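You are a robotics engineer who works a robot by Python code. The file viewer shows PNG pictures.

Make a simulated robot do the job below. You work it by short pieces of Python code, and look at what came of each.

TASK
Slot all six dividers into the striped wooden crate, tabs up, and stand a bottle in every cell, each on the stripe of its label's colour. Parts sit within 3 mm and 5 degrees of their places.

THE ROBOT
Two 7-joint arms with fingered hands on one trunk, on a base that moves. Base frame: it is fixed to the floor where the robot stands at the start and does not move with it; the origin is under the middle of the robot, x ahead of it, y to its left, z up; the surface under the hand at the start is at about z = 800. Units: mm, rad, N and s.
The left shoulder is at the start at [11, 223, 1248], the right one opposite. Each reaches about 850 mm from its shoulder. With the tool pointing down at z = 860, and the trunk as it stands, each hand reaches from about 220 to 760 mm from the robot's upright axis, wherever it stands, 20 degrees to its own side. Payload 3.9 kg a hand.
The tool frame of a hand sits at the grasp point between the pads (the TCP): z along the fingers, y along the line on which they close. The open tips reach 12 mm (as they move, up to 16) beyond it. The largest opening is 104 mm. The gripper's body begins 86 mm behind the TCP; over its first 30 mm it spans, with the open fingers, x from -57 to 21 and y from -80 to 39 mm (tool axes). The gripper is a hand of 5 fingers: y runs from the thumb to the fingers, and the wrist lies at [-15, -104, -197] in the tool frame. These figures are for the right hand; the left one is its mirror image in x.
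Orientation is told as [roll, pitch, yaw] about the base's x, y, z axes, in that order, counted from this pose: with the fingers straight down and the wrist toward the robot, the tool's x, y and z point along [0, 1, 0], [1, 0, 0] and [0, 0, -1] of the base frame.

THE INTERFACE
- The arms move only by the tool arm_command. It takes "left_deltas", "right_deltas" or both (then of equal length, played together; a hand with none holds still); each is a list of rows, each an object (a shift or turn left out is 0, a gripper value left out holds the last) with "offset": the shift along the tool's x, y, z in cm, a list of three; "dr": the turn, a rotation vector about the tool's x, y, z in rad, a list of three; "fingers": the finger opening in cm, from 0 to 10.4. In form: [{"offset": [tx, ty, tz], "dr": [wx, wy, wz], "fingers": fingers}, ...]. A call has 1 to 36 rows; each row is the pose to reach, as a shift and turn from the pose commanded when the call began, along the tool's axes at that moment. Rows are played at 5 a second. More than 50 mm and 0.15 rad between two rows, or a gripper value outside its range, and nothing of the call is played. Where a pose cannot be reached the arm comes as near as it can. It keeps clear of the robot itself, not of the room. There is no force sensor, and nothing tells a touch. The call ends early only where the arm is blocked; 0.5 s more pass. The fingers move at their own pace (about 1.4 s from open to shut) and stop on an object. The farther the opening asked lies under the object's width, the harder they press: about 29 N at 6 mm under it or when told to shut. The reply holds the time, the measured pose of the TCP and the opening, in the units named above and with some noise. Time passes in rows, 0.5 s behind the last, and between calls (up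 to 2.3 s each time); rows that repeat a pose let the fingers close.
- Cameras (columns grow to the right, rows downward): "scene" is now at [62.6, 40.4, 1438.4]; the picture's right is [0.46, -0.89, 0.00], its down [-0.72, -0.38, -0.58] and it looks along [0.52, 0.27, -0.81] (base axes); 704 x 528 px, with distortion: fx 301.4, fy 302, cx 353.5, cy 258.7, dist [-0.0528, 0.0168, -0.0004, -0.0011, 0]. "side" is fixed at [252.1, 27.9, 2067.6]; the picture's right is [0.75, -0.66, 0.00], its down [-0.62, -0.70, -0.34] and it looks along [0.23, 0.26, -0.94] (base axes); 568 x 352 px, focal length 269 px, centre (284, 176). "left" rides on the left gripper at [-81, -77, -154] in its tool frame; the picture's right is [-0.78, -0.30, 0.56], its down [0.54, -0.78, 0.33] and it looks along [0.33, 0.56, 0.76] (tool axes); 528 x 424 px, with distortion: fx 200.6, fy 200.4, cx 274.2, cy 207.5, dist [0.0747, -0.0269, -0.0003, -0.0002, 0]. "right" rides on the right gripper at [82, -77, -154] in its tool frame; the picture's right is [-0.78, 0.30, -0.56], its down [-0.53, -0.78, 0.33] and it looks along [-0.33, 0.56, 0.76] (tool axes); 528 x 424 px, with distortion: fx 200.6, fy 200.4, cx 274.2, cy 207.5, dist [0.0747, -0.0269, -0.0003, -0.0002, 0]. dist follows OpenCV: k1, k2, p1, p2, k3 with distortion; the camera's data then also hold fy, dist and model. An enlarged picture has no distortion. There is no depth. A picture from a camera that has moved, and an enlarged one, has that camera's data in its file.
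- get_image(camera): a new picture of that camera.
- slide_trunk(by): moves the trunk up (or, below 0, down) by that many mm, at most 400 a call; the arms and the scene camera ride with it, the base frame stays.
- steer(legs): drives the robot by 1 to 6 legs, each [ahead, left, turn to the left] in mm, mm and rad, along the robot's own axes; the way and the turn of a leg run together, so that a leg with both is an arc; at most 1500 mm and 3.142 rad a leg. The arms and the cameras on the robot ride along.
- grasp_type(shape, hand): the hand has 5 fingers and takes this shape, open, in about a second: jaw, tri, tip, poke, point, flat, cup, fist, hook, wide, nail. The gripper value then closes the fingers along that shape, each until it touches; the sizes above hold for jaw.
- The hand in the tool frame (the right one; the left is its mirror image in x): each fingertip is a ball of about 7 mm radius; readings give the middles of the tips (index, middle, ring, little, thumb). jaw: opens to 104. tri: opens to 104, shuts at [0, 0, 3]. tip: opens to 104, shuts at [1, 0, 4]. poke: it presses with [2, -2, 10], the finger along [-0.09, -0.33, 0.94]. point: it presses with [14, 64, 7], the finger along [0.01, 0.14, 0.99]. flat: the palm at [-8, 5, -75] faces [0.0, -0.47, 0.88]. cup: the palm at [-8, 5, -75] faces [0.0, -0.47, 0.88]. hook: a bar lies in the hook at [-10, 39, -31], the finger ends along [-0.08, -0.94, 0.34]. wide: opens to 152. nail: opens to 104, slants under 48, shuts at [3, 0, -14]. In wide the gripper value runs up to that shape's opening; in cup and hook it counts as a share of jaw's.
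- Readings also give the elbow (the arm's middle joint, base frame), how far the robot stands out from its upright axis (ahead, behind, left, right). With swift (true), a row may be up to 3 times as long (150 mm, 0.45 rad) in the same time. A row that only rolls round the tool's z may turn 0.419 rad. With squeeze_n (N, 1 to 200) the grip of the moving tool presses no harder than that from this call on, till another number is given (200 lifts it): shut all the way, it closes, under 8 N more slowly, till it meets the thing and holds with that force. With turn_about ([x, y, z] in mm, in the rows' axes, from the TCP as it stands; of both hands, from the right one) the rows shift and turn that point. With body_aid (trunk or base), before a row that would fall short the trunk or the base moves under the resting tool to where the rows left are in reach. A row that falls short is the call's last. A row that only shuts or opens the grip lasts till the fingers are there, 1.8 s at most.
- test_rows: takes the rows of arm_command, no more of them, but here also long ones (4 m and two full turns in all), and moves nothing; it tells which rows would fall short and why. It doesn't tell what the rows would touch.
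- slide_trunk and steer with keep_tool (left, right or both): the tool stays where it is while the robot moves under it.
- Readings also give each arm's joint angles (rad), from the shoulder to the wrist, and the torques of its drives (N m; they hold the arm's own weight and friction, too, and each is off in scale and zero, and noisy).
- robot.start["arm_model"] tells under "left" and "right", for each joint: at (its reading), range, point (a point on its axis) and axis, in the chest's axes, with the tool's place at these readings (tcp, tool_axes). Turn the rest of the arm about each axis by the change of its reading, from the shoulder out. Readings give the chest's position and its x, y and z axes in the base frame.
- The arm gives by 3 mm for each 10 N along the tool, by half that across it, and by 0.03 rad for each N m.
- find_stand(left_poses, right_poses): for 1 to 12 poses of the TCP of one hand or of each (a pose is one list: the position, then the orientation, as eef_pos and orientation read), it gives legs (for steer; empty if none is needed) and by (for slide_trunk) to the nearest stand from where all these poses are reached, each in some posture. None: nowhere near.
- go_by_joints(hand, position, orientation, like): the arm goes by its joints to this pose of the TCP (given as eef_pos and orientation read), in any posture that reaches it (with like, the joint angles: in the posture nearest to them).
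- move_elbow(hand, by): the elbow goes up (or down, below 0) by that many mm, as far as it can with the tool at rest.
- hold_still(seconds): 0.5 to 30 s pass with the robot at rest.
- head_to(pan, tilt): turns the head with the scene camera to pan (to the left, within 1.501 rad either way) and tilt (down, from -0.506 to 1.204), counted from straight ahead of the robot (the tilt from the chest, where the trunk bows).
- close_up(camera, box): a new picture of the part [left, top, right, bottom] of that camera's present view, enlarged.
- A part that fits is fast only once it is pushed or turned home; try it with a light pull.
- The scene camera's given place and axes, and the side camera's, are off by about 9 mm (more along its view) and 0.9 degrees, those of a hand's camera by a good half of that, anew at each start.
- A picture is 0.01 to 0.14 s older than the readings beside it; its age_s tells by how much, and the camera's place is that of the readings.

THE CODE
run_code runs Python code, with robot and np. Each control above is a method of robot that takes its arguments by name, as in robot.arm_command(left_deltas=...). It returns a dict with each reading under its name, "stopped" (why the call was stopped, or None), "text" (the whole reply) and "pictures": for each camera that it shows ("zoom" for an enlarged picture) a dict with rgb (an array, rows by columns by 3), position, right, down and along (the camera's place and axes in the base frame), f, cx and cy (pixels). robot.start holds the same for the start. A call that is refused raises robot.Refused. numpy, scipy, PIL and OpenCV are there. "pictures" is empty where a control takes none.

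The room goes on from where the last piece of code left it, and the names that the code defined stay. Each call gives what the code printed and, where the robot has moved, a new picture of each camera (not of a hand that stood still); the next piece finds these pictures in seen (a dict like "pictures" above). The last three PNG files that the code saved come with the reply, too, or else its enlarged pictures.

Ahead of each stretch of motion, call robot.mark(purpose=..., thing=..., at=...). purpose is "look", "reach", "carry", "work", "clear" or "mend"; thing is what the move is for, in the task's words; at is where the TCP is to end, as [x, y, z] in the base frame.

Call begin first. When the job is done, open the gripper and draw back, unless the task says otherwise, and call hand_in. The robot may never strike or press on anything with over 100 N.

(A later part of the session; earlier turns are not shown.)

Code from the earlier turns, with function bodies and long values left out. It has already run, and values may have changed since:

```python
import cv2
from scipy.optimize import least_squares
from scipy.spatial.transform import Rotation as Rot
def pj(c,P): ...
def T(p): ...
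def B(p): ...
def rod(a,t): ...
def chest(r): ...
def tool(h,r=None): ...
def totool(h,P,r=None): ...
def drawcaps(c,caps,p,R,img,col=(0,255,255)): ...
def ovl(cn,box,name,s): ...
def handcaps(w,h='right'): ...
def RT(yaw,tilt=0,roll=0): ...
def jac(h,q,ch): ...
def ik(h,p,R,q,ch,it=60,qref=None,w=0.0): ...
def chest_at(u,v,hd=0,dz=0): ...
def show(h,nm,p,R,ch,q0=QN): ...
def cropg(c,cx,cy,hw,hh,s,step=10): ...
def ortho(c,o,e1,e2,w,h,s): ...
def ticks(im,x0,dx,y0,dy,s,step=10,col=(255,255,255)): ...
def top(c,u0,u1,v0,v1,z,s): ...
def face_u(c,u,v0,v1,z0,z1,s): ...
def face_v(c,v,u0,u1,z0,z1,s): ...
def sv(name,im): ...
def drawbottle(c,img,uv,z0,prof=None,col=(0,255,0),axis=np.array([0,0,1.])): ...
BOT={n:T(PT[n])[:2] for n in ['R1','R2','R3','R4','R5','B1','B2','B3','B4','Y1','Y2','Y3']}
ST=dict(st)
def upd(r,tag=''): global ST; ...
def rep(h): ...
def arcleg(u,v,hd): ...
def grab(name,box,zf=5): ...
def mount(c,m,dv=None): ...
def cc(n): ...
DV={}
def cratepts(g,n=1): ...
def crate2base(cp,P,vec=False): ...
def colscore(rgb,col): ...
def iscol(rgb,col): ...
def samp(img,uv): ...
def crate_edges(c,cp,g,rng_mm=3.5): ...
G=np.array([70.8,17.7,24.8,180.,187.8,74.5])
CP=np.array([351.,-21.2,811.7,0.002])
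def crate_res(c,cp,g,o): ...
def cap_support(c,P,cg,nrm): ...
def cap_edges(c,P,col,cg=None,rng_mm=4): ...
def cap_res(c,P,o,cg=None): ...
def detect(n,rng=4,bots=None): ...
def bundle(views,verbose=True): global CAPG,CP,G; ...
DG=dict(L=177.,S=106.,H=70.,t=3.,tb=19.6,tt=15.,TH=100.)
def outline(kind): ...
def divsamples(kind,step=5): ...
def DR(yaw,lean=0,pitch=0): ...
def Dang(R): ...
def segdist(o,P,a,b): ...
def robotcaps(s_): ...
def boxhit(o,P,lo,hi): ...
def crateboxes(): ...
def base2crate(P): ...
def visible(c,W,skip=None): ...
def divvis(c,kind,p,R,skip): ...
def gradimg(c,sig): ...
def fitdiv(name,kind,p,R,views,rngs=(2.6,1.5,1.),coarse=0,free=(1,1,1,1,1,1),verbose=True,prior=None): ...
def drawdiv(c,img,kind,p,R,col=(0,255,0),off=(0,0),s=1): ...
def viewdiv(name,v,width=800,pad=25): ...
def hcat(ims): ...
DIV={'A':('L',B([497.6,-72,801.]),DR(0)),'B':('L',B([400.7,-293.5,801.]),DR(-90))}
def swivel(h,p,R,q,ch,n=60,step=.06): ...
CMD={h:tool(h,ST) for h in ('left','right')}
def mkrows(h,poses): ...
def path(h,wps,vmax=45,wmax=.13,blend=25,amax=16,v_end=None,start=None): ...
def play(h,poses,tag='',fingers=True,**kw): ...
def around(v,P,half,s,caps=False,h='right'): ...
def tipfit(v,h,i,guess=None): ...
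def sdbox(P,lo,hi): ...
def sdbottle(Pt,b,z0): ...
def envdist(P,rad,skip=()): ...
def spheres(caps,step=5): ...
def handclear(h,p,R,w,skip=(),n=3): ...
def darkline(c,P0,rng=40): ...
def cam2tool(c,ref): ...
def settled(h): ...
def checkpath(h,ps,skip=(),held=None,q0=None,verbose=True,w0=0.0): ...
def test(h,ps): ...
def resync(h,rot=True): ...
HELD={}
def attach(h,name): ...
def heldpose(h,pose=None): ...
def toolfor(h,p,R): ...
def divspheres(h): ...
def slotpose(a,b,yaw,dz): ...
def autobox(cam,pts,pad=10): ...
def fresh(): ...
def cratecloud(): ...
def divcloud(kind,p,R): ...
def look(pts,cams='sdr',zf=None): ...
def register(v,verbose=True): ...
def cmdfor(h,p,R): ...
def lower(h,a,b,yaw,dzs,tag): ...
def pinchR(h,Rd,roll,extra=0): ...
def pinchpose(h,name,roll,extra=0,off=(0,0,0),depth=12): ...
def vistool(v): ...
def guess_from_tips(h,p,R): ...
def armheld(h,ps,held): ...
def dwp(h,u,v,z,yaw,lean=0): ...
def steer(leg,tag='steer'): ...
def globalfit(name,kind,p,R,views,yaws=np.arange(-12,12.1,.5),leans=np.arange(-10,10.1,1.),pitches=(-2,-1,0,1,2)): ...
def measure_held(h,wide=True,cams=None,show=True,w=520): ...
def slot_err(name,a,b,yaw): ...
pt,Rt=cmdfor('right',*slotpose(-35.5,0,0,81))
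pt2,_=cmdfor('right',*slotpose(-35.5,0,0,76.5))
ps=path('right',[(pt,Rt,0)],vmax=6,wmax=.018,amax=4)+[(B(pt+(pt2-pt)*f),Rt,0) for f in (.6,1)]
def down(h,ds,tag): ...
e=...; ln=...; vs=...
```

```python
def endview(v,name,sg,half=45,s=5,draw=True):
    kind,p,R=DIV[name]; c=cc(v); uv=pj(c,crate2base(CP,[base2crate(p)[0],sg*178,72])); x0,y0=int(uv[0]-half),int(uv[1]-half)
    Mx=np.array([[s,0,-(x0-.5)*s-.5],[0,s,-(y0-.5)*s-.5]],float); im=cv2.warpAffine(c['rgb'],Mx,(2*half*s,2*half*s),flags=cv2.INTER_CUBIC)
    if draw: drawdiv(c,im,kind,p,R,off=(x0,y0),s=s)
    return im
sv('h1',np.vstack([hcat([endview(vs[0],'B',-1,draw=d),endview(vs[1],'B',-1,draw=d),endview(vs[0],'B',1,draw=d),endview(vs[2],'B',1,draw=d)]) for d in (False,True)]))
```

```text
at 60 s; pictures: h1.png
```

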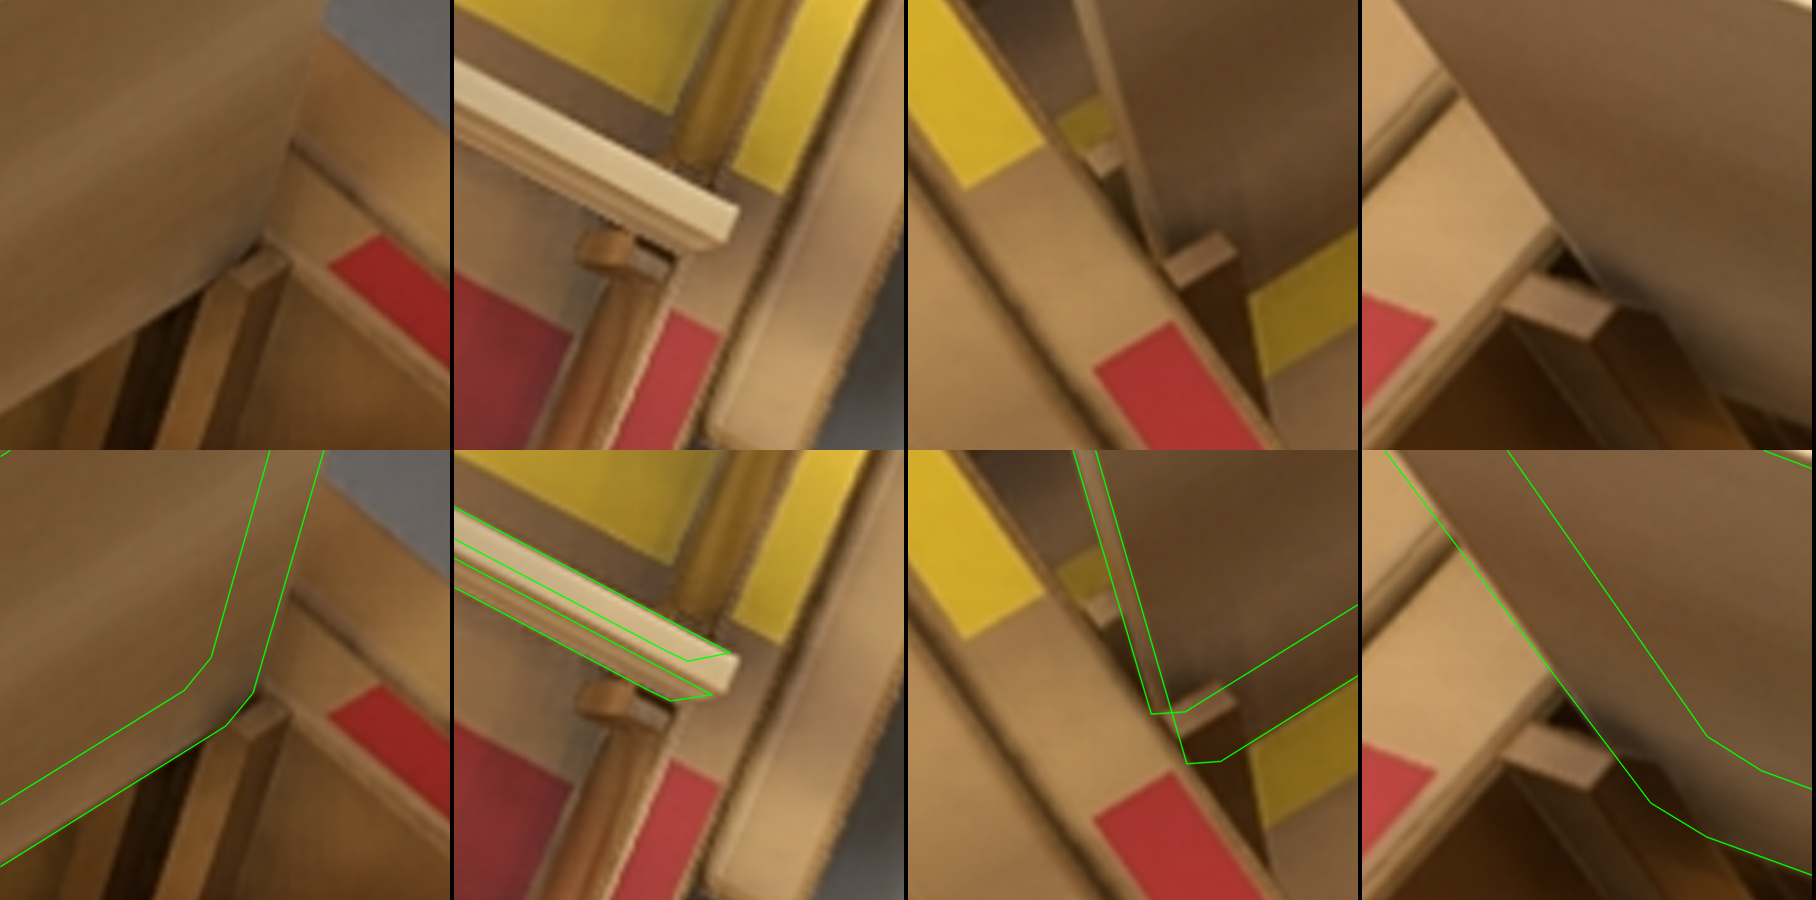

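```python
DG['L']=177.4
def sp(a,b,yaw,dz,pitch=0):
    p,R=slotpose(a,b,yaw,dz); return p,R@Rot.from_euler('y',np.radians(pitch)).as_matrix()
ps=[]
for b_,dz,pi in ((0.3,64.5,1.9),(0.6,64,1.1),(0.5,61.5,.4),(0.4,58,0)):
    pt,Rt=cmdfor('right',*sp(-35.5,b_,0,dz,pi)); ps.append((B(pt),Rt,None))
play('right',ps,'level',fingers=False)
vs=measure_held('right',False,show=False); e,ln=slot_err('B',-35.5,0,0)
sv('h1',viewdiv('B',vs[0],600))
```

```text
["right joints allow a turn about the tool's z of: [2.269, -3.491]"]
level 4 rows; off [-2.5 -1.3 -0.4] [-0.12, -0.15, 0.05]
right T [314.6 -23.6 957. ] yaw/x/y -2.35 17.13 -1.26 w 0.2 elb [ -70. -219. 1157.] q [-0.6, 1.25, 0.38, 2.21, 1.05, -0.82, 0.7] t 61.6
scores [np.float64(29.6), np.float64(29.4), np.float64(29.3), np.float64(27.4), np.float64(26.4)]
B tab top [314.1 -20.2 968.2] ang [-0.14, 0.39, 3.77] bottom ends [313.8 150.2 856.8] [ 313.1 -203.8  880.1] n [220, 104, 158] med 0.20
in hand: pinch [ 2.2 -0.7  1.5] rel rot [178.0, -2.28, -159.15]
  slot error (along, across, up): [-7.7 -0.4 46.2] [-6.9  0.1 69.5] lean -0.39
at 62 s; pictures: scene, right, side, h1.png
```

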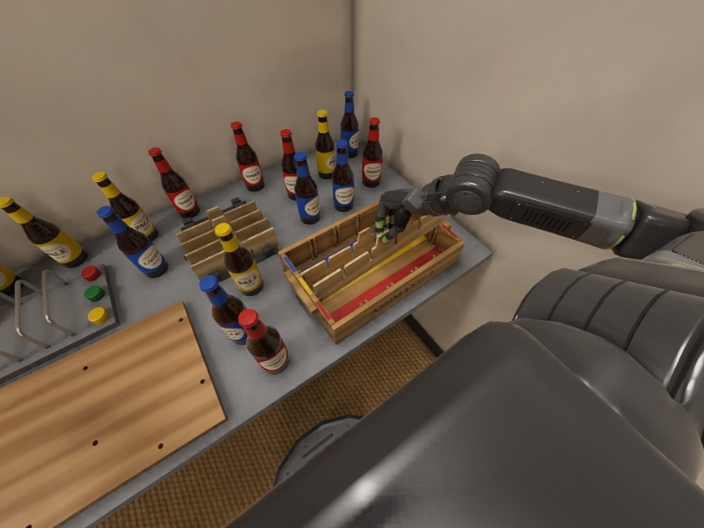

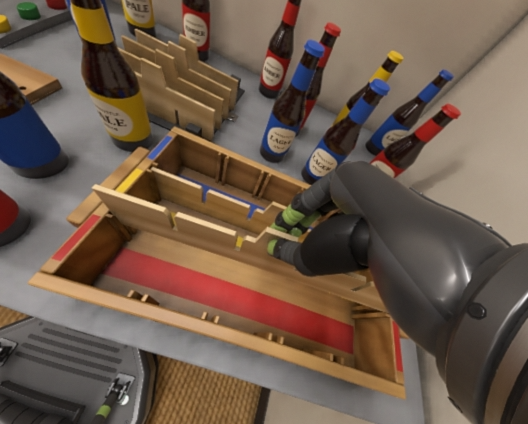

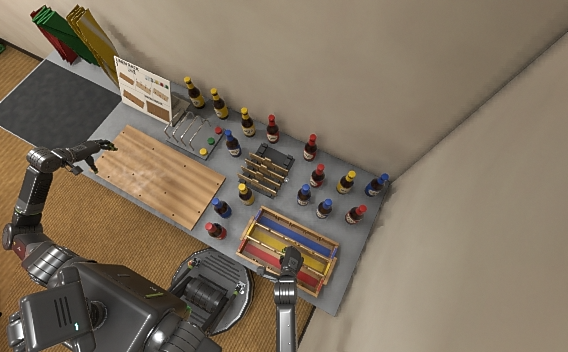

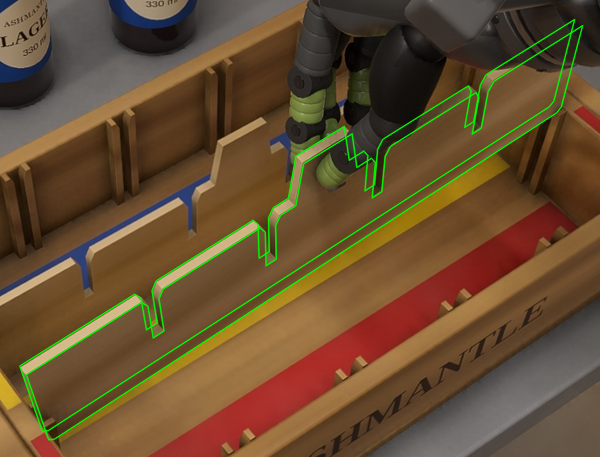

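```python
DV0={'s':np.array([-.23,.1,-.22,*np.radians([-.005,-.005,-.005])]),'d':np.zeros(6)}
def track_crate(vs,rngs=(10,4,2),verbose=True):
    global CP
    fx=[v for v in vs if v[0] in 'sd']
    for v in fx: DV[v]=DV0[v[0]].copy()
    old=CP.copy()
    for rg in rngs:
        O={v:crate_edges(cc(v),CP,G,rg) for v in fx}
        def res(x):
            cp=CP+[x[0],x[1],0,x[2]/200]; return np.concatenate([crate_res(cc(v),cp,G,O[v])/.5 for v in fx]+[x/30])
        x=least_squares(res,np.zeros(3),loss='cauchy' if rg<5 else 'soft_l1').x; CP=CP+[x[0],x[1],0,x[2]/200]
    if verbose: print('crate',CP[:2].round(2),np.degrees(CP[3]).round(2),'moved',(CP-old)[:2],[(len(O[v]),np.median(np.abs(crate_res(cc(v),CP,G,O[v]))).round(2)) for v in fx])
    dR=Rot.from_euler('z',CP[3]-old[3]).as_matrix()
    for k in INCRATE:
        if k in DIV: kind,p,R=DIV[k]; DIV[k]=(kind,B(CP[:3])+dR@(p-B(old[:3])),dR@R)
        else: BOT[k]=T(B(CP[:3])+dR@(B([*BOT[k],0])-B(old[:3])))[:2]
INCRATE=['A']
def measure_held(h,wide=True,cams=None,show=True,w=520):
    n=HELD[h][0]; kind=DIV[n][0]; DIV[n]=(kind,*heldpose(h))
    vs=look(np.vstack([cratecloud(),divcloud(*DIV[n])]),cams or 'sd'+h[0])
    track_crate(vs)
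    for v in vs: register(v,False)
    if wide: globalfit(n,*DIV[n],vs)
    else: globalfit(n,*DIV[n],vs,np.arange(-3,3.1,.5),np.arange(-4,4.1,1.),(-3,-2,-1,0,1,2,3))
    attach(h,n)
    print('in hand: pinch',HELD[h][1]+HELD[h][2]@[0,0,88],'rel rot',np.degrees(Rot.from_matrix(HELD[h][2]).as_euler('ZXY')).round(2).tolist())
    if show: sv('h1',hcat([viewdiv(n,v,w) for v in vs]))
    return vs
track_crate(vs)
for v in vs: register(v)
fitdiv('B',*DIV['B'],vs); attach('right','B'); slot_err('B',-35.5,0,0); fitdiv('A',*DIV['A'],vs); slot_err('A',35.5,0,0)
sv('h1',hcat([endview(vs[0],'B',-1,draw=False),endview(vs[1],'B',-1,draw=False),endview(vs[0],'B',1,draw=False),endview(vs[2],'B',1,draw=False)]))
```

```text
crate [348.6 -24.9] 0.24 moved [-0.1 -5.3] [(113, np.float64(0.08)), (183, np.float64(0.13))]
s28 112 med 0.06 [-0.23, 0.23, -0.13] [0.0, -0.0, -0.0]
d28 183 med 0.14 [0.0, -0.0, -0.01] [0.0, 0.0, 0.0]
r28 103 med 0.08 [-0.39, 0.72, -0.77] [-0.01, 0.02, 0.05]
B tab top [314.1 -19.7 968.4] ang [-0.01, 0.46, 4.01] bottom ends [313.2 150.2 856.2] [ 313.3 -203.7  881. ] n [217, 121, 167] med 0.20
  slot error (along, across, up): [-2.1 -0.8 45.6] [-1.3  0.5 70.4] lean -0.48
A tab top [384.  -24.8 911. ] ang [0.21, -0.53, 0.06] bottom ends [384.2 152.5 810.8] [ 385.6 -202.3  811.2] n [118, 161, 131] med 0.20
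  slot error (along, across, up): [-0.2 -0.9  0.2] [-0.2 -0.7  0.6] lean 0.53
at 62 s; pictures: h1.png
```

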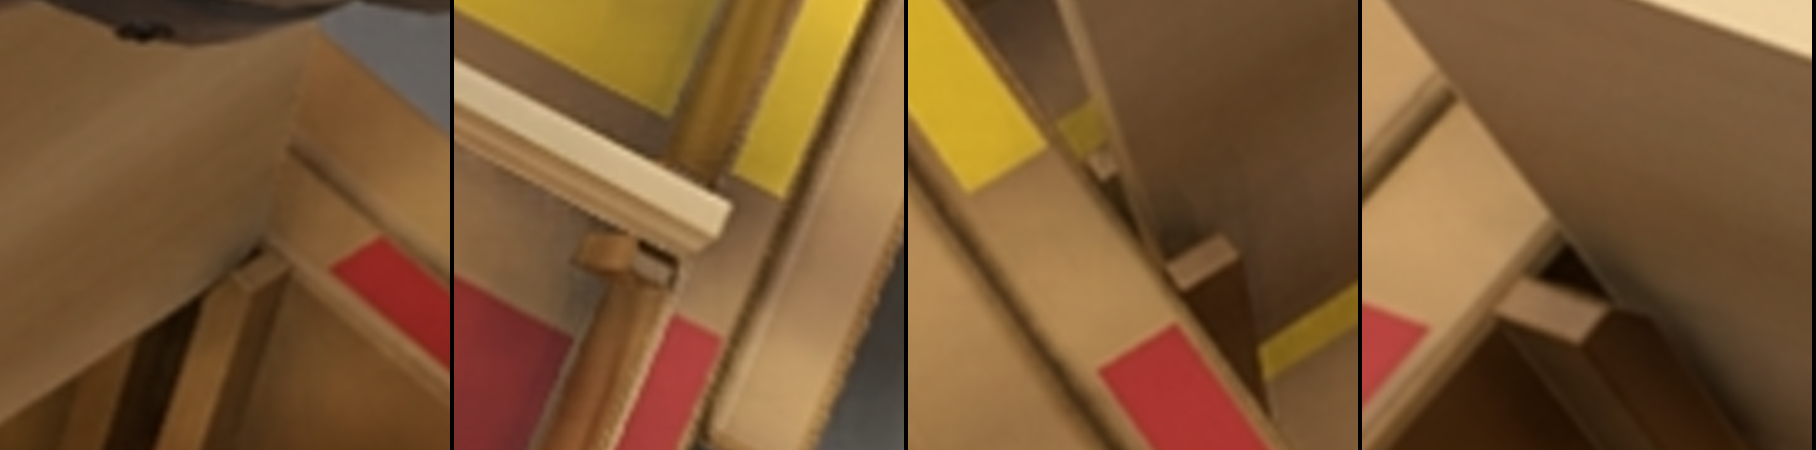

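```python
robot.mark(purpose='mend',thing='second long divider',at=B([314,-22,900.]).round().tolist())
p,R=CMD['right']
play('right',[(p+B([0,1.2,1.0]),R,0.),(p+B([0,2.0,1.5]),R,0.)],'unjam',squeeze_n=200); print(ST['right_fingertips'])
vs=measure_held('right',False,show=False); e,ln=slot_err('B',-35.5,0,0)
sv('h1',viewdiv('B',vs[0],600))
```

```text
["right joints allow a turn about the tool's z of: [2.269, -3.491]"]
unjam 2 rows; off [-1.1 -1.7 -2. ] [-0.12, -0.15, 0.05]
right T [316.  -22.  956.9] yaw/x/y -2.35 17.13 -1.26 w 0.2 elb [ -69. -216. 1160.] q [-0.59, 1.25, 0.37, 2.21, 1.04, -0.82, 0.71] t 62.5
[[4.8, 6.6, 5.0], [-10.6, 7.8, 3.8], [-25.4, 1.1, -0.3], [-42.9, 2.4, -12.0], [0.3, -7.4, 2.9]]
crate [348.6 -24.9] 0.24 moved [-0. -0.] [(112, np.float64(0.08)), (172, np.float64(0.14))]
scores [np.float64(30.1), np.float64(29.8), np.float64(29.6), np.float64(25.5), np.float64(22.9)]
B tab top [316.  -20.2 969.4] ang [0.01, 1.86, 3.81] bottom ends [312.3 150.2 857.9] [ 313.2 -203.9  881.5] n [217, 121, 166] med 0.20
in hand: pinch [ 1.1 -0.4 -0.3] rel rot [178.29, -3.73, -159.1]
  slot error (along, across, up): [-2.2 -0.  47.3] [-1.4  0.7 70.9] lean -1.87
at 63 s; pictures: scene, side, h1.png
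```

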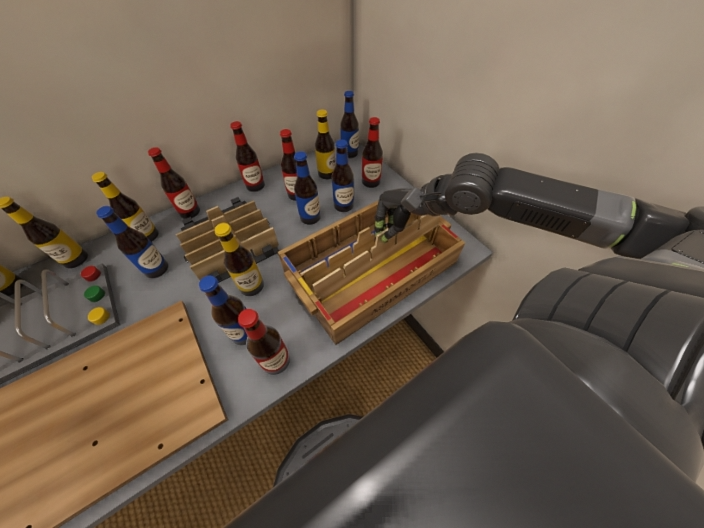

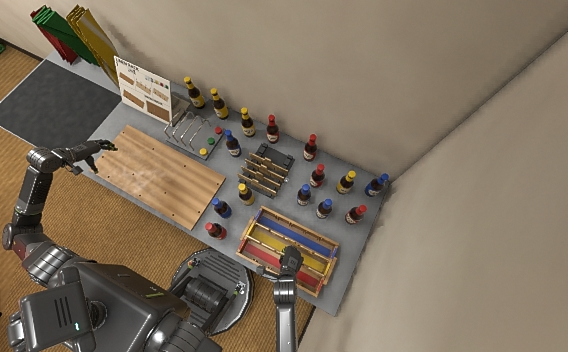

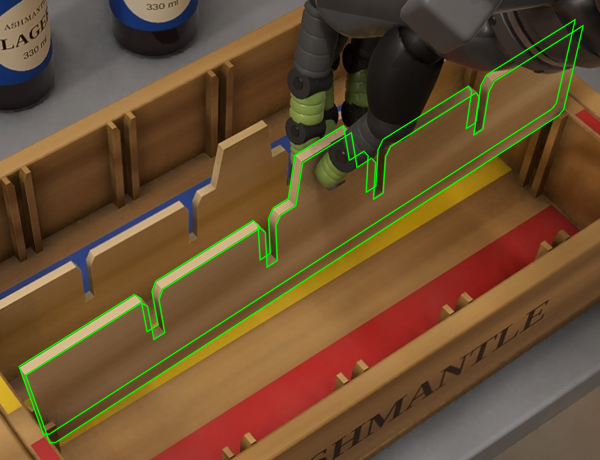

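```python
ps=[]
for b_,dz,pi in ((0.2,59.5,3.7),(0.6,58.5,3.4),(0.9,56,2.7),(1.2,52,1.8),(1.3,48,.8),(1.2,45,0)):
    pt,Rt=cmdfor('right',*sp(-35.5,b_,0,dz,pi)); ps.append((B(pt),Rt,None))
play('right',ps,'level',fingers=False)
vs=measure_held('right',False,show=False); e,ln=slot_err('B',-35.5,0,0)
sv('h1',viewdiv('B',vs[0],600))
```

```text
["right joints allow a turn about the tool's z of: [2.269, -3.491]"]
level 6 rows; off [-1.3  2.   5.6] [-0.73, -0.75, 0.21]
right T [313.2 -21.1 950.6] yaw/x/y -1.19 20.41 -3.73 w 0.2 elb [ -82. -208. 1145.] q [-0.64, 1.19, 0.39, 2.18, 1.09, -0.75, 0.62] t 64.0
crate [348.5 -25.3] 0.25 moved [-0.  -0.4] [(106, np.float64(0.09)), (183, np.float64(0.12))]
scores [np.float64(26.1), np.float64(25.7), np.float64(21.7), np.float64(21.4), np.float64(18.1)]
B tab top [312.3 -17.5 962. ] ang [0.14, -0.28, 5.99] bottom ends [312.5 148.5 844. ] [ 313.2 -204.4  881.1] n [184, 129, 161] med 0.24
in hand: pinch [ 2.  -1.   1.2] rel rot [178.66, -3.93, -153.69]
  slot error (along, across, up): [-3.4 -0.2 33.4] [-1.5  0.7 70.5] lean 0.27
at 64 s; pictures: scene, right, side, h1.png
```

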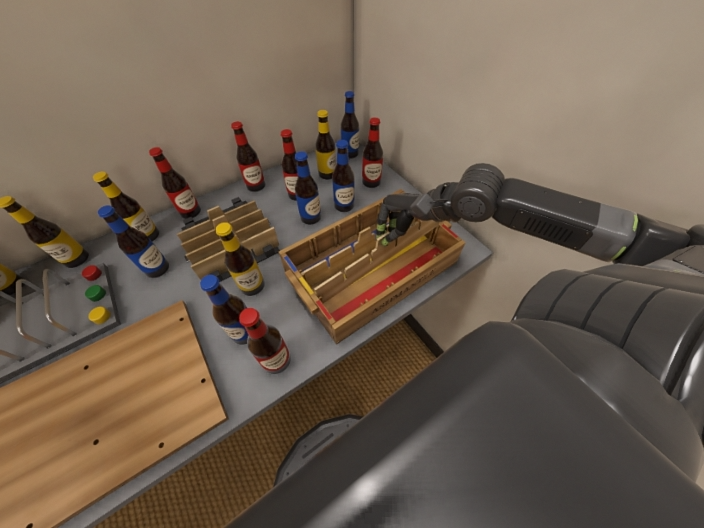

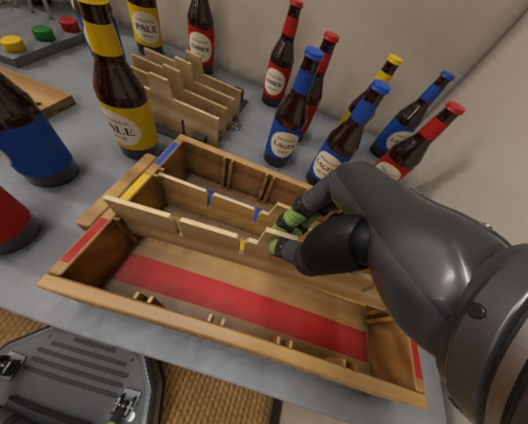

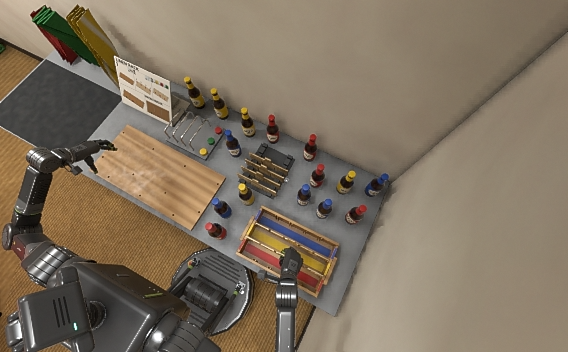

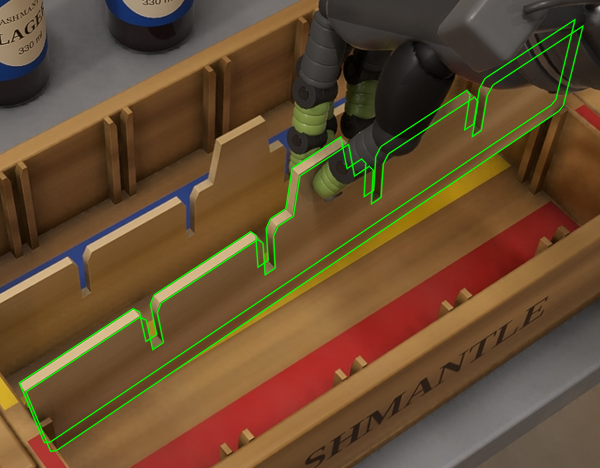

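```python
def cmd_nom(h,p,R,off):
    pt,Rt=toolfor(h,p,R); return B(pt)-B(np.array(off,float)),Rt
ps=[]
for pi in (5.9,5.2,4.2,3.0,1.8,0.8):
    dz=70.6-177.4*np.sin(np.radians(pi)); b_=-1.0-177.4*(1-np.cos(np.radians(pi)))
    ps.append((*cmd_nom('right',*sp(-35.5,b_,0,dz,pi),(-1.4,-1.5,0)),None))
print([T(p[0]) for p in ps],T(CMD['right'][0]))
play('right',ps,'unwedge',fingers=False); print(ST['right_fingertips'])
vs=measure_held('right',False,show=False); e,ln=slot_err('B',-35.5,0,0)
sv('h1',viewdiv('B',vs[0],600))
```

```text
[array([315.3, -19.2, 951. ]), array([315.3, -20.1, 953.3]), array([315.3, -21.4, 956.4]), array([315.3, -23. , 960.2]), array([315.3, -24.7, 963.9]), array([315.3, -26.2, 967. ])] [314.6 -23.1 945. ]
["right joints allow a turn about the tool's z of: [0.698, -3.316]"]
unwedge 6 rows; off [-1.4 -0.5  0.9] [-0.37, -0.11, 0.03]
right T [313.9 -26.7 967.9] yaw/x/y -1.15 25.23 -3.42 w 0.2 elb [ -93. -207. 1144.] q [-0.68, 1.16, 0.5, 2.15, 1.28, -0.76, 0.5] t 65.5
[[5.0, 6.7, 5.1], [-10.6, 8.6, 3.6], [-26.1, -1.2, -0.8], [-42.9, 2.4, -12.0], [0.1, -7.4, 3.1]]
crate [348.6 -25.4] 0.26 moved [ 0.1 -0.1] [(115, np.float64(0.09)), (179, np.float64(0.15))]
scores [np.float64(31.8), np.float64(31.8), np.float64(31.5), np.float64(31.2), np.float64(24.9)]
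B tab top [312.6 -25.2 978.6] ang [0.16, -0.15, 0.67] bottom ends [312.4 151.  876.6] [ 313.4 -203.8  880.7] n [231, 119, 174] med 0.21
in hand: pinch [ 0.6 -1.4  1.6] rel rot [178.75, -3.84, -154.18]
  slot error (along, across, up): [-0.9 -0.  66. ] [-0.8  0.5 70.1] lean 0.15
at 66 s; pictures: scene, right, side, h1.png
```

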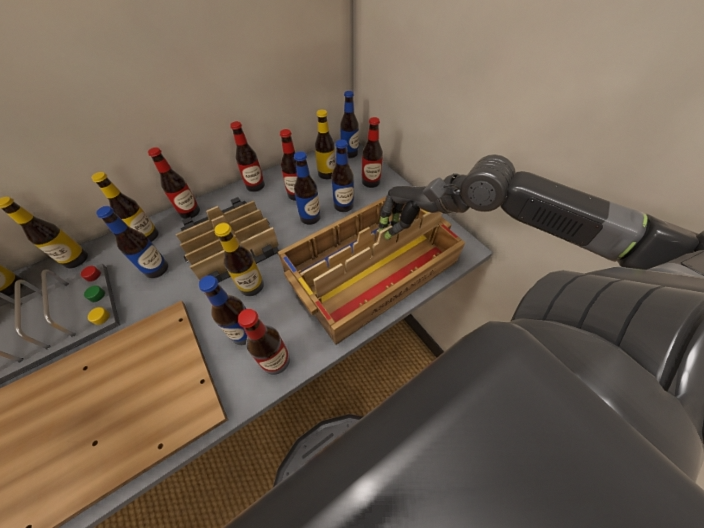

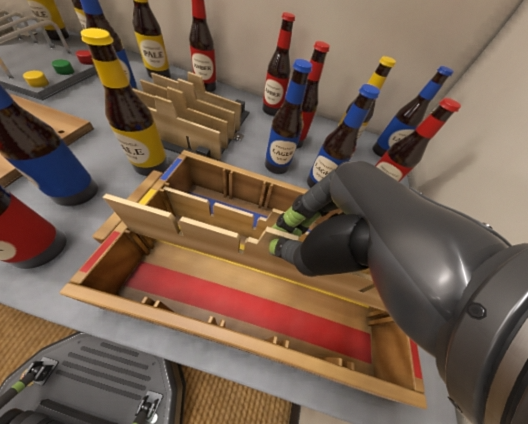

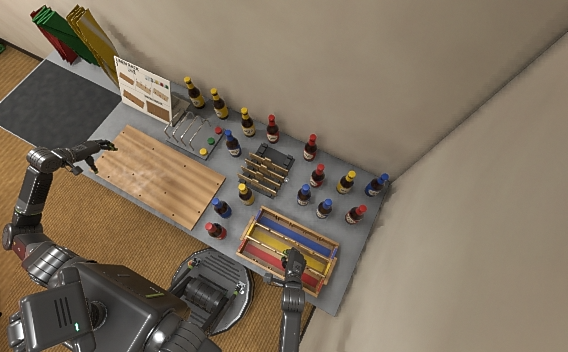

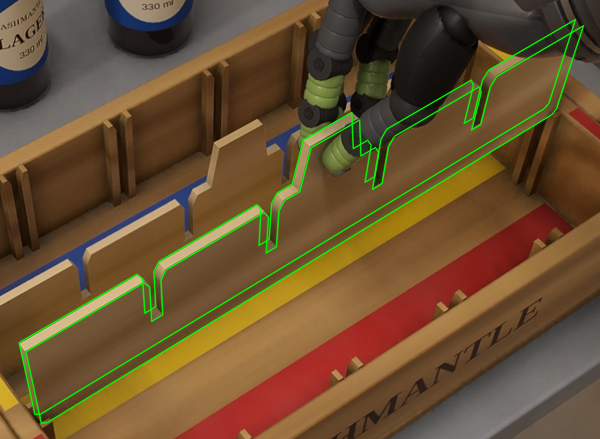

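```python
ps=[]
for a_,b_,yw,dz,pi in ((-35.0,0.3,.5,68.8,.75),(-34.7,0.7,.8,68,.5),(-34.6,0.7,.8,66.5,0.1),(-34.6,0.7,.8,64.5,-.3)):
    pt,Rt=cmdfor('right',*sp(a_,b_,yw,dz,pi)); ps.append((B(pt),Rt,None))
play('right',ps,'level',fingers=False); print(ST['right_fingertips'])
vs=measure_held('right',False,show=False); e,ln=slot_err('B',-35.5,0,0)
sv('h1',hcat([endview(vs[0],'B',-1,draw=False),endview(vs[1],'B',-1,draw=False),endview(vs[0],'B',1,draw=False),endview(vs[2],'B',1,draw=False)]))
```

```text
["right joints allow a turn about the tool's z of: [0.698, -3.316]"]
level 4 rows; off [-1.8  0.1  1.3] [-0.58, -0.03, -0.31]
right T [315.  -26.  964.8] yaw/x/y -0.72 25.98 -3.12 w 0.2 elb [ -88. -210. 1147.] q [-0.67, 1.18, 0.48, 2.13, 1.32, -0.74, 0.47] t 66.6
[[5.0, 6.7, 5.1], [-10.8, 6.9, 3.3], [-26.3, -1.6, -0.5], [-42.9, 2.4, -12.0], [0.9, -7.3, 3.4]]
crate [348.6 -25.4] 0.25 moved [ 0. -0.] [(111, np.float64(0.09)), (181, np.float64(0.14))]
scores [np.float64(32.1), np.float64(32.1), np.float64(30.8), np.float64(25.1), np.float64(23.5)]
B tab top [314.9 -23.6 975.6] ang [-0.01, 0.88, 1.59] bottom ends [313.3 150.9 870.7] [ 313.4 -203.7  880.5] n [229, 122, 165] med 0.20
in hand: pinch [ 1.3 -0.4  2. ] rel rot [179.74, -4.23, -152.44]
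  slot error (along, across, up): [-0.9 -1.  60.1] [-0.8  0.5 69.9] lean -0.89
at 67 s; pictures: scene, side, h1.png
```

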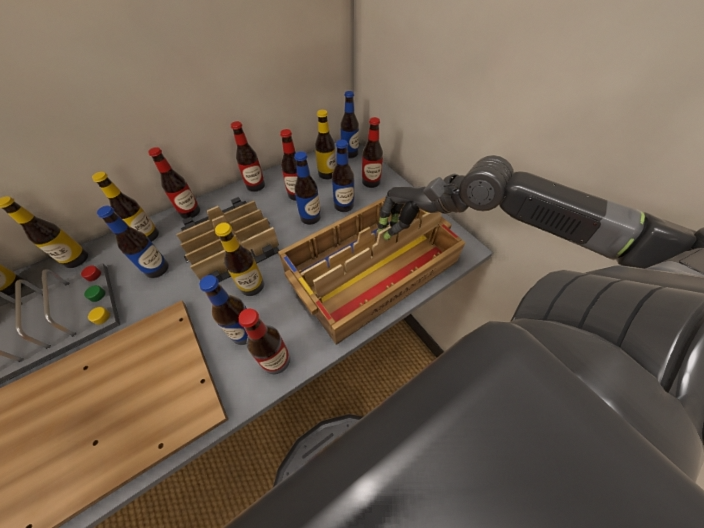

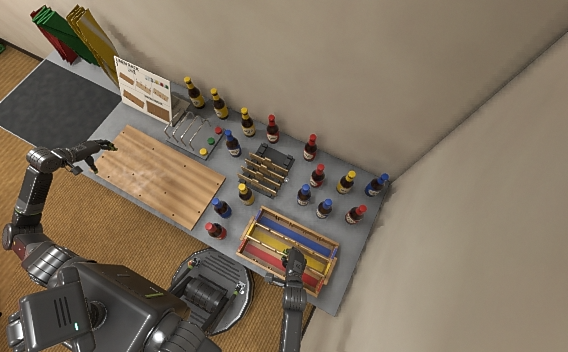

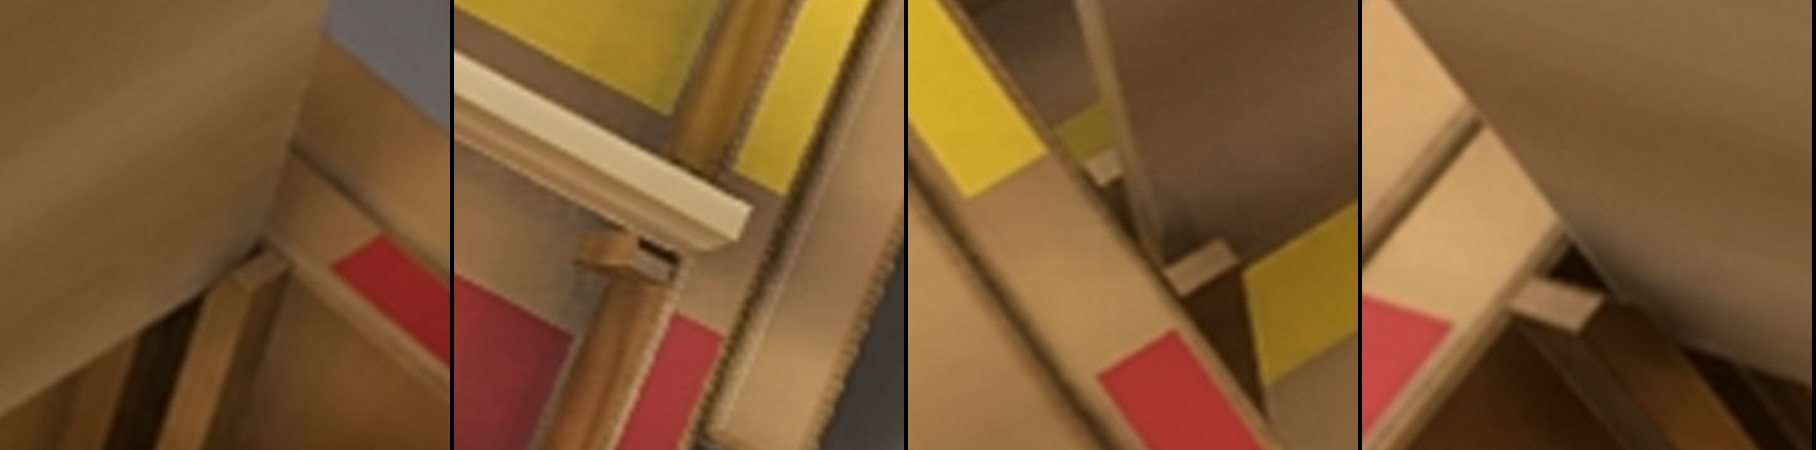

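```python
def turn_about(h,P,rv,shift=(0,0,0),fs=(1,)):
    p,R=CMD[h]; out=[]
    for f in fs:
        dR=Rot.from_rotvec(B(np.radians(np.array(rv,float)))*f).as_matrix(); out.append((P+dR@(p-P)+B(np.array(shift,float))*f,dR@R,None))
    return out
P=DIV['B'][1]+DIV['B'][2]@[0,0,88]
play('right',turn_about('right',P,(0,0,3.2),(-0.5,-0.5,2.8),(.3,.65,1)),'untwist',fingers=False); print(ST['right_fingertips'])
vs=measure_held('right',False,show=False); e,ln=slot_err('B',-35.5,0,0)
sv('h1',hcat([endview(vs[0],'B',-1,draw=False),endview(vs[1],'B',-1,draw=False),endview(vs[0],'B',1,draw=False),endview(vs[2],'B',1,draw=False)]))
```

```text
["right joints allow a turn about the tool's z of: [3.316, -3.316]"]
untwist 3 rows; off [-0.8 -0.7  0.5] [-0.18, 0.01, -0.11]
right T [315.6 -27.2 966.8] yaw/x/y 2.66 26.38 -3.07 w 0.2 elb [ -84. -214. 1149.] q [-0.66, 1.19, 0.48, 2.1, 1.42, -0.74, 0.35] t 67.6
[[5.0, 6.7, 5.1], [-10.8, 6.9, 3.3], [-26.3, -1.6, -0.5], [-42.9, 2.4, -12.0], [0.0, -6.0, 2.4]]
crate [348.6 -25.4] 0.26 moved [-0. -0.] [(116, np.float64(0.08)), (179, np.float64(0.13))]
scores [np.float64(31.7), np.float64(31.6), np.float64(31.6), np.float64(24.8), np.float64(22.4)]
B tab top [315.3 -24.7 977.7] ang [0.15, 1.41, 1.0] bottom ends [312.3 150.9 874.7] [ 313.4 -203.9  880.9] n [237, 122, 176] med 0.20
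in hand: pinch [ 1.6 -0.5  1.9] rel rot [-177.12, -3.22, -152.5]
  slot error (along, across, up): [-0.9 -0.  64.1] [-0.9  0.5 70.3] lean -1.42
at 68 s; pictures: scene, right, side, h1.png
```

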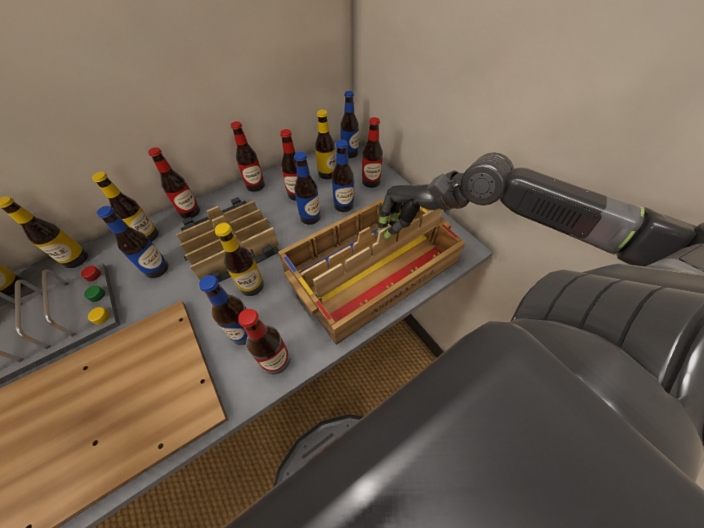

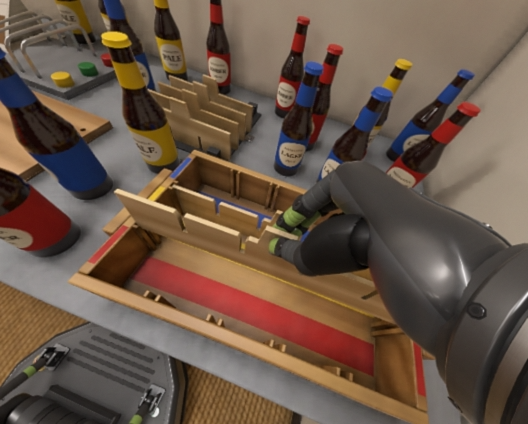

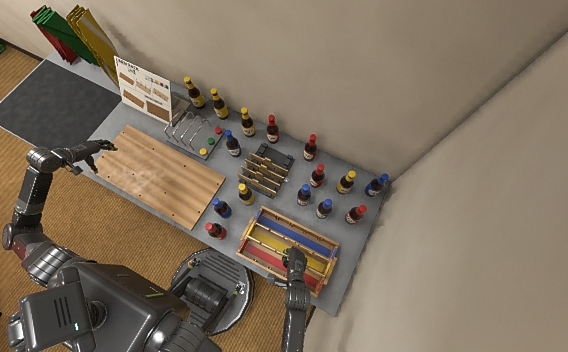

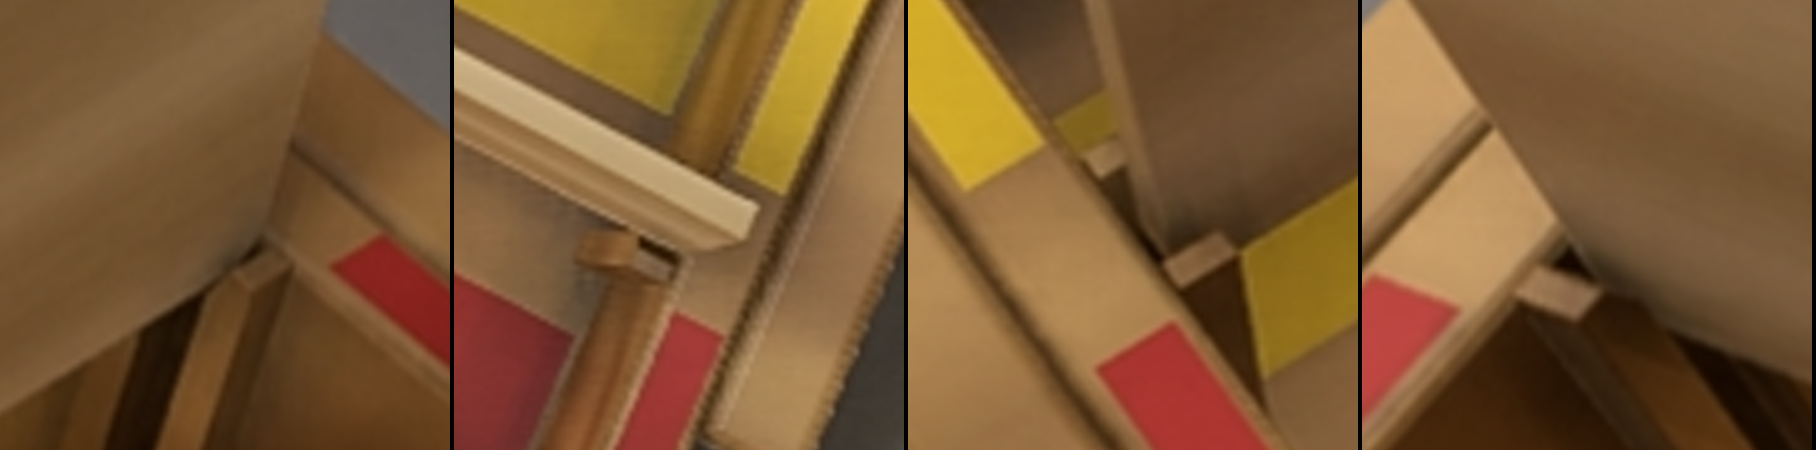

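```python
p,R=CMD['right']
play('right',[(p+B([0,dv,dz]),R,None) for dv,dz in ((0,3),(0.3,9),(.6,17),(.8,25),(.8,29))],'liftfree',fingers=False); print(ST['right_fingertips'])
vs=measure_held('right',show=False); e,ln=slot_err('B',-35.5,0,0)
upd(robot.hold_still(seconds=1.5),'hold'); print(ST['right_fingertips'])
vs=measure_held('right',show=False); e,ln=slot_err('B',-35.5,0,0)
kind,p,R=DIV['B']; pt,Rt=tool('right',ST); print([((pt+Rt@np.array(t)-p)@R) for t in ST['right_fingertips']])
sv('h1',viewdiv('B',vs[0],600))
```

```text
["right joints allow a turn about the tool's z of: [3.316, -3.316]"]
liftfree 5 rows; off [-2.2 -3.4  0.1] [0.16, -0.1, -0.04]
right T [314.2 -29.1 995.4] yaw/x/y 2.79 26.72 -3.21 w 0.2 elb [ -89. -214. 1155.] q [-0.69, 1.2, 0.59, 2.13, 1.47, -0.82, 0.38] t 69.2
[[5.8, 5.6, 5.0], [-9.5, 8.0, 3.9], [-27.7, 2.0, 1.4], [-42.9, 2.4, -12.0], [0.0, -6.7, 2.7]]
crate [348.6 -25.5] 0.26 moved [ 0. -0.] [(121, np.float64(0.1)), (167, np.float64(0.13))]
scores [np.float64(32.4), np.float64(31.2), np.float64(23.7), np.float64(21.9), np.float64(19.0)]
B tab top [ 314.1  -27.9 1005.9] ang [6.14, 2.15, -5.3] bottom ends [291.1 156.6 922.8] [ 327.7 -194.8  890. ] n [250, 127, 176] med 0.21
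in hand: pinch [ 1.3 -0.7  2.2] rel rot [177.96, -6.64, -158.69]
  slot error (along, across, up): [  4.9  21.2 112.2] [  8.1 -13.8  79.4] lean -2.67
[[5.8, 5.6, 5.0], [-9.5, 8.0, 3.9], [-27.7, 2.0, 1.4], [-42.9, 2.4, -12.0], [0.0, -6.7, 2.7]]
crate [348.6 -25.5] 0.26 moved [-0.1 -0. ] [(120, np.float64(0.08)), (167, np.float64(0.12))]
scores [np.float64(33.1), np.float64(33.1), np.float64(33.0), np.float64(33.0), np.float64(22.2)]
B tab top [ 314.   -27.8 1005.8] ang [6.14, 2.2, -5.27] bottom ends [290.9 156.7 922.6] [ 327.5 -194.7  890. ] n [250, 128, 178] med 0.21
in hand: pinch [ 1.3 -0.7  2.2] rel rot [177.99, -6.67, -158.66]
  slot error (along, across, up): [  5.   21.3 112. ] [  8.2 -13.6  79.4] lean -2.72
[array([ 4.7, -6.7, 87.6]), array([-10.1,  -8.4,  83.2]), array([-27.5,  -1.5,  78.3]), array([-46.5,   0.2,  85.1]), array([-0.6,  6. , 86.4])]
at 71 s; pictures: scene, right, side, h1.png
```

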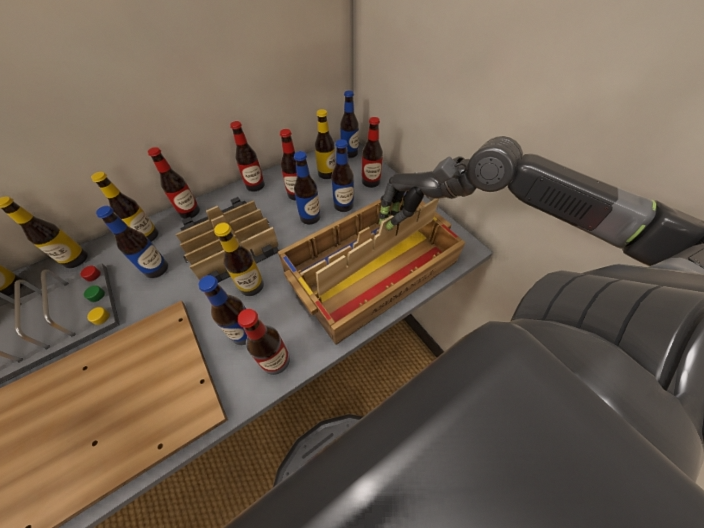

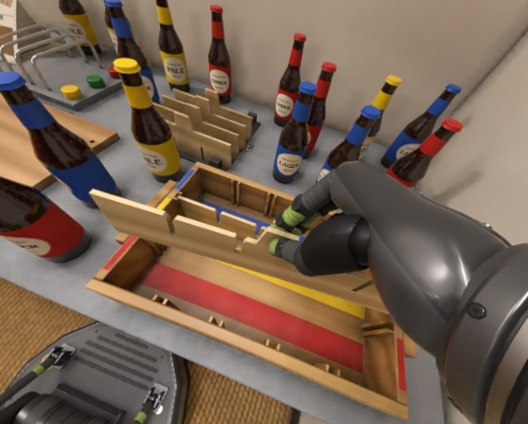

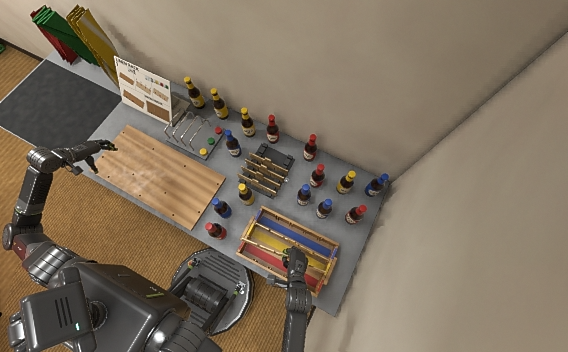

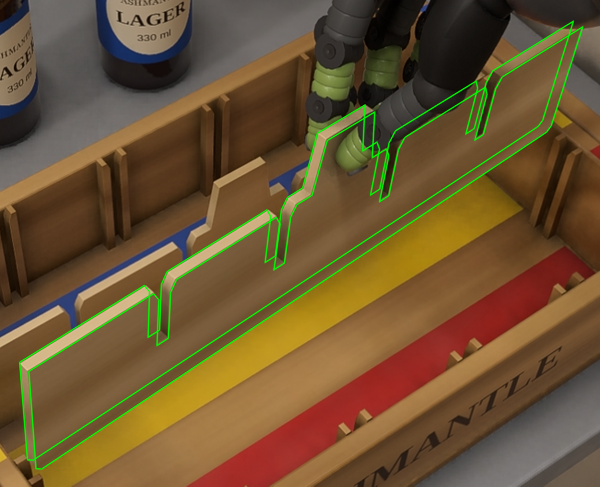

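```python
robot.mark(purpose='carry',thing='second long divider',at=B([314,-24,900.]).round().tolist())
pt,Rt=cmdfor('right',*sp(-35.5,2.0,0,97,-2.2)); pt2,_=cmdfor('right',*sp(-35.5+.8,1.5,0,84,-2.2))
ps=path('right',[(pt,Rt,0)],vmax=8,wmax=.03,amax=5)+[(B(pt+(pt2-pt)*f),Rt,0) for f in (.25,.6,.88,1)]
play('right',ps,'square',fingers=False); print(ST['right_fingertips'])
vs=measure_held('right',show=False); e,ln=slot_err('B',-35.5,0,0)
sv('h1',viewdiv('B',vs[0],500))
```

```text
["right joints allow a turn about the tool's z of: [2.269, -3.491]"]
square 9 rows; off [-2.4 -1.8 -0.3] [-0.03, 0.16, -0.21]
right T [314.2 -28.3 983.8] yaw/x/y -2.23 23.57 -5.50 w 0.2 elb [-100. -206. 1140.] q [-0.7, 1.14, 0.56, 2.21, 1.2, -0.79, 0.58] t 72.6
[[5.8, 5.6, 5.0], [-10.8, 7.9, 4.4], [-27.2, 0.9, 0.4], [-42.9, 2.4, -12.0], [0.0, -6.7, 2.7]]
crate [348.6 -25.4] 0.26 moved [0. 0.] [(115, np.float64(0.09)), (184, np.float64(0.14))]
scores [np.float64(33.7), np.float64(33.7), np.float64(33.7), np.float64(33.4), np.float64(25.7)]
B tab top [313.8 -27.9 994.5] ang [0.08, 0.06, -1.34] bottom ends [313.4 151.8 898.7] [ 313.9 -202.9  890.4] n [230, 122, 174] med 0.20
in hand: pinch [ 0.1 -0.6  1.4] rel rot [177.9, -6.48, -157.99]
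  slot error (along, across, up): [ 0.  -1.1 88.1] [ 0.1  0.  79.8] lean -0.06
at 73 s; pictures: scene, right, side, h1.png
```

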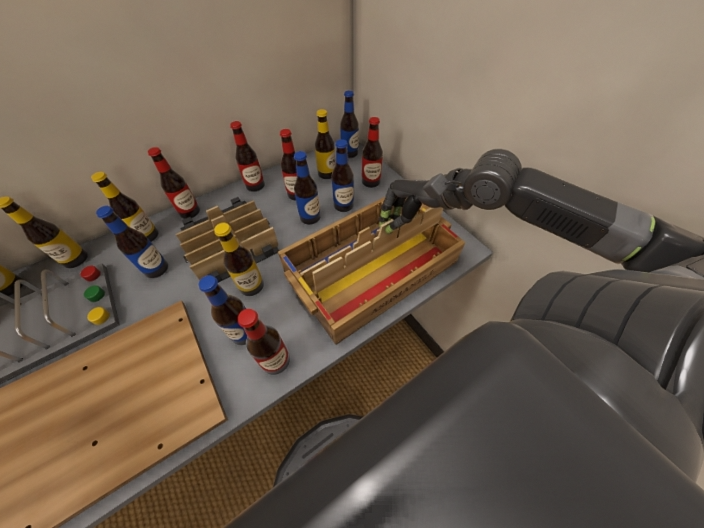

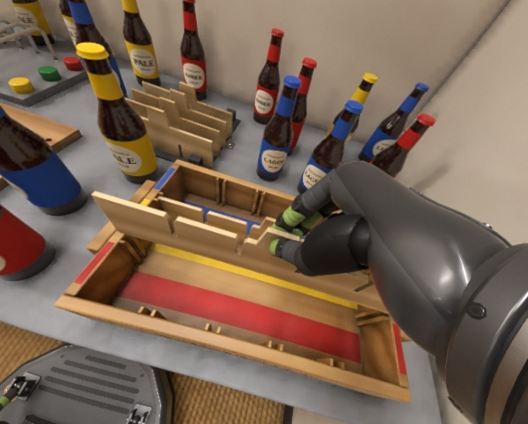

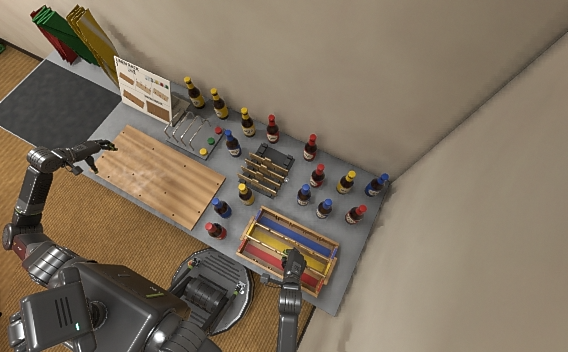

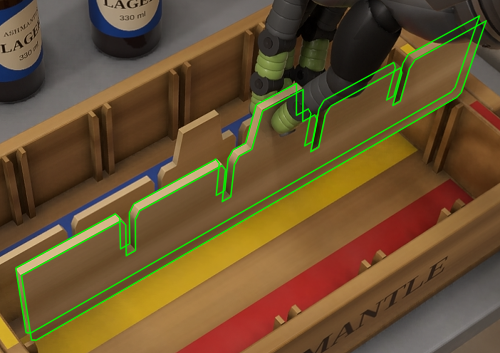

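```python
ps=[]
for b_,dz,pi in ((1.6,83,-1.9),(2.1,80,-2.2),(2.1,76,-2.2),(2.1,73,-2.2),(2.1,71.5,-2.2)):
    pt,Rt=cmdfor('right',*sp(-35.5+.3,b_,0,dz,pi)); ps.append((B(pt),Rt,None))
play('right',ps,'rightend',fingers=False); print(ST['right_fingertips'])
vs=measure_held('right',False,show=False); e,ln=slot_err('B',-35.5,0,0)
sv('h1',hcat([endview(vs[0],'B',-1,draw=False,s=4),endview(vs[1],'B',-1,draw=False,s=4),endview(vs[0],'B',1,draw=False,s=4),endview(vs[2],'B',1,draw=False,s=4)]))
```

```text
["right joints allow a turn about the tool's z of: [2.269, -3.491]"]
rightend 5 rows; off [-1.3 -1.5 -0.5] [-0.1, 0.05, -0.09]
right T [314.9 -27.3 971.2] yaw/x/y -1.87 24.36 -5.66 w 0.2 elb [ -98. -207. 1137.] q [-0.69, 1.14, 0.51, 2.19, 1.19, -0.75, 0.56] t 73.9
[[5.8, 5.6, 5.0], [-9.6, 6.6, 3.2], [-27.0, 0.1, 0.3], [-42.9, 2.4, -12.0], [0.0, -6.7, 2.7]]
crate [348.6 -25.4] 0.26 moved [-0.  0.] [(112, np.float64(0.07)), (182, np.float64(0.14))]
scores [np.float64(34.0), np.float64(34.0), np.float64(33.9), np.float64(33.9), np.float64(33.6)]
B tab top [313.6 -25.4 981.9] ang [0.12, -0.46, -2.09] bottom ends [314.  155.5 888.5] [ 314.8 -199.1  875.5] n [231, 123, 176] med 0.19
in hand: pinch [ 1.5 -1.5  2. ] rel rot [177.99, -6.06, -157.95]
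  slot error (along, across, up): [ 3.7 -1.7 77.8] [ 3.9 -1.  64.9] lean 0.47
at 74 s; pictures: scene, right, side, h1.png
```

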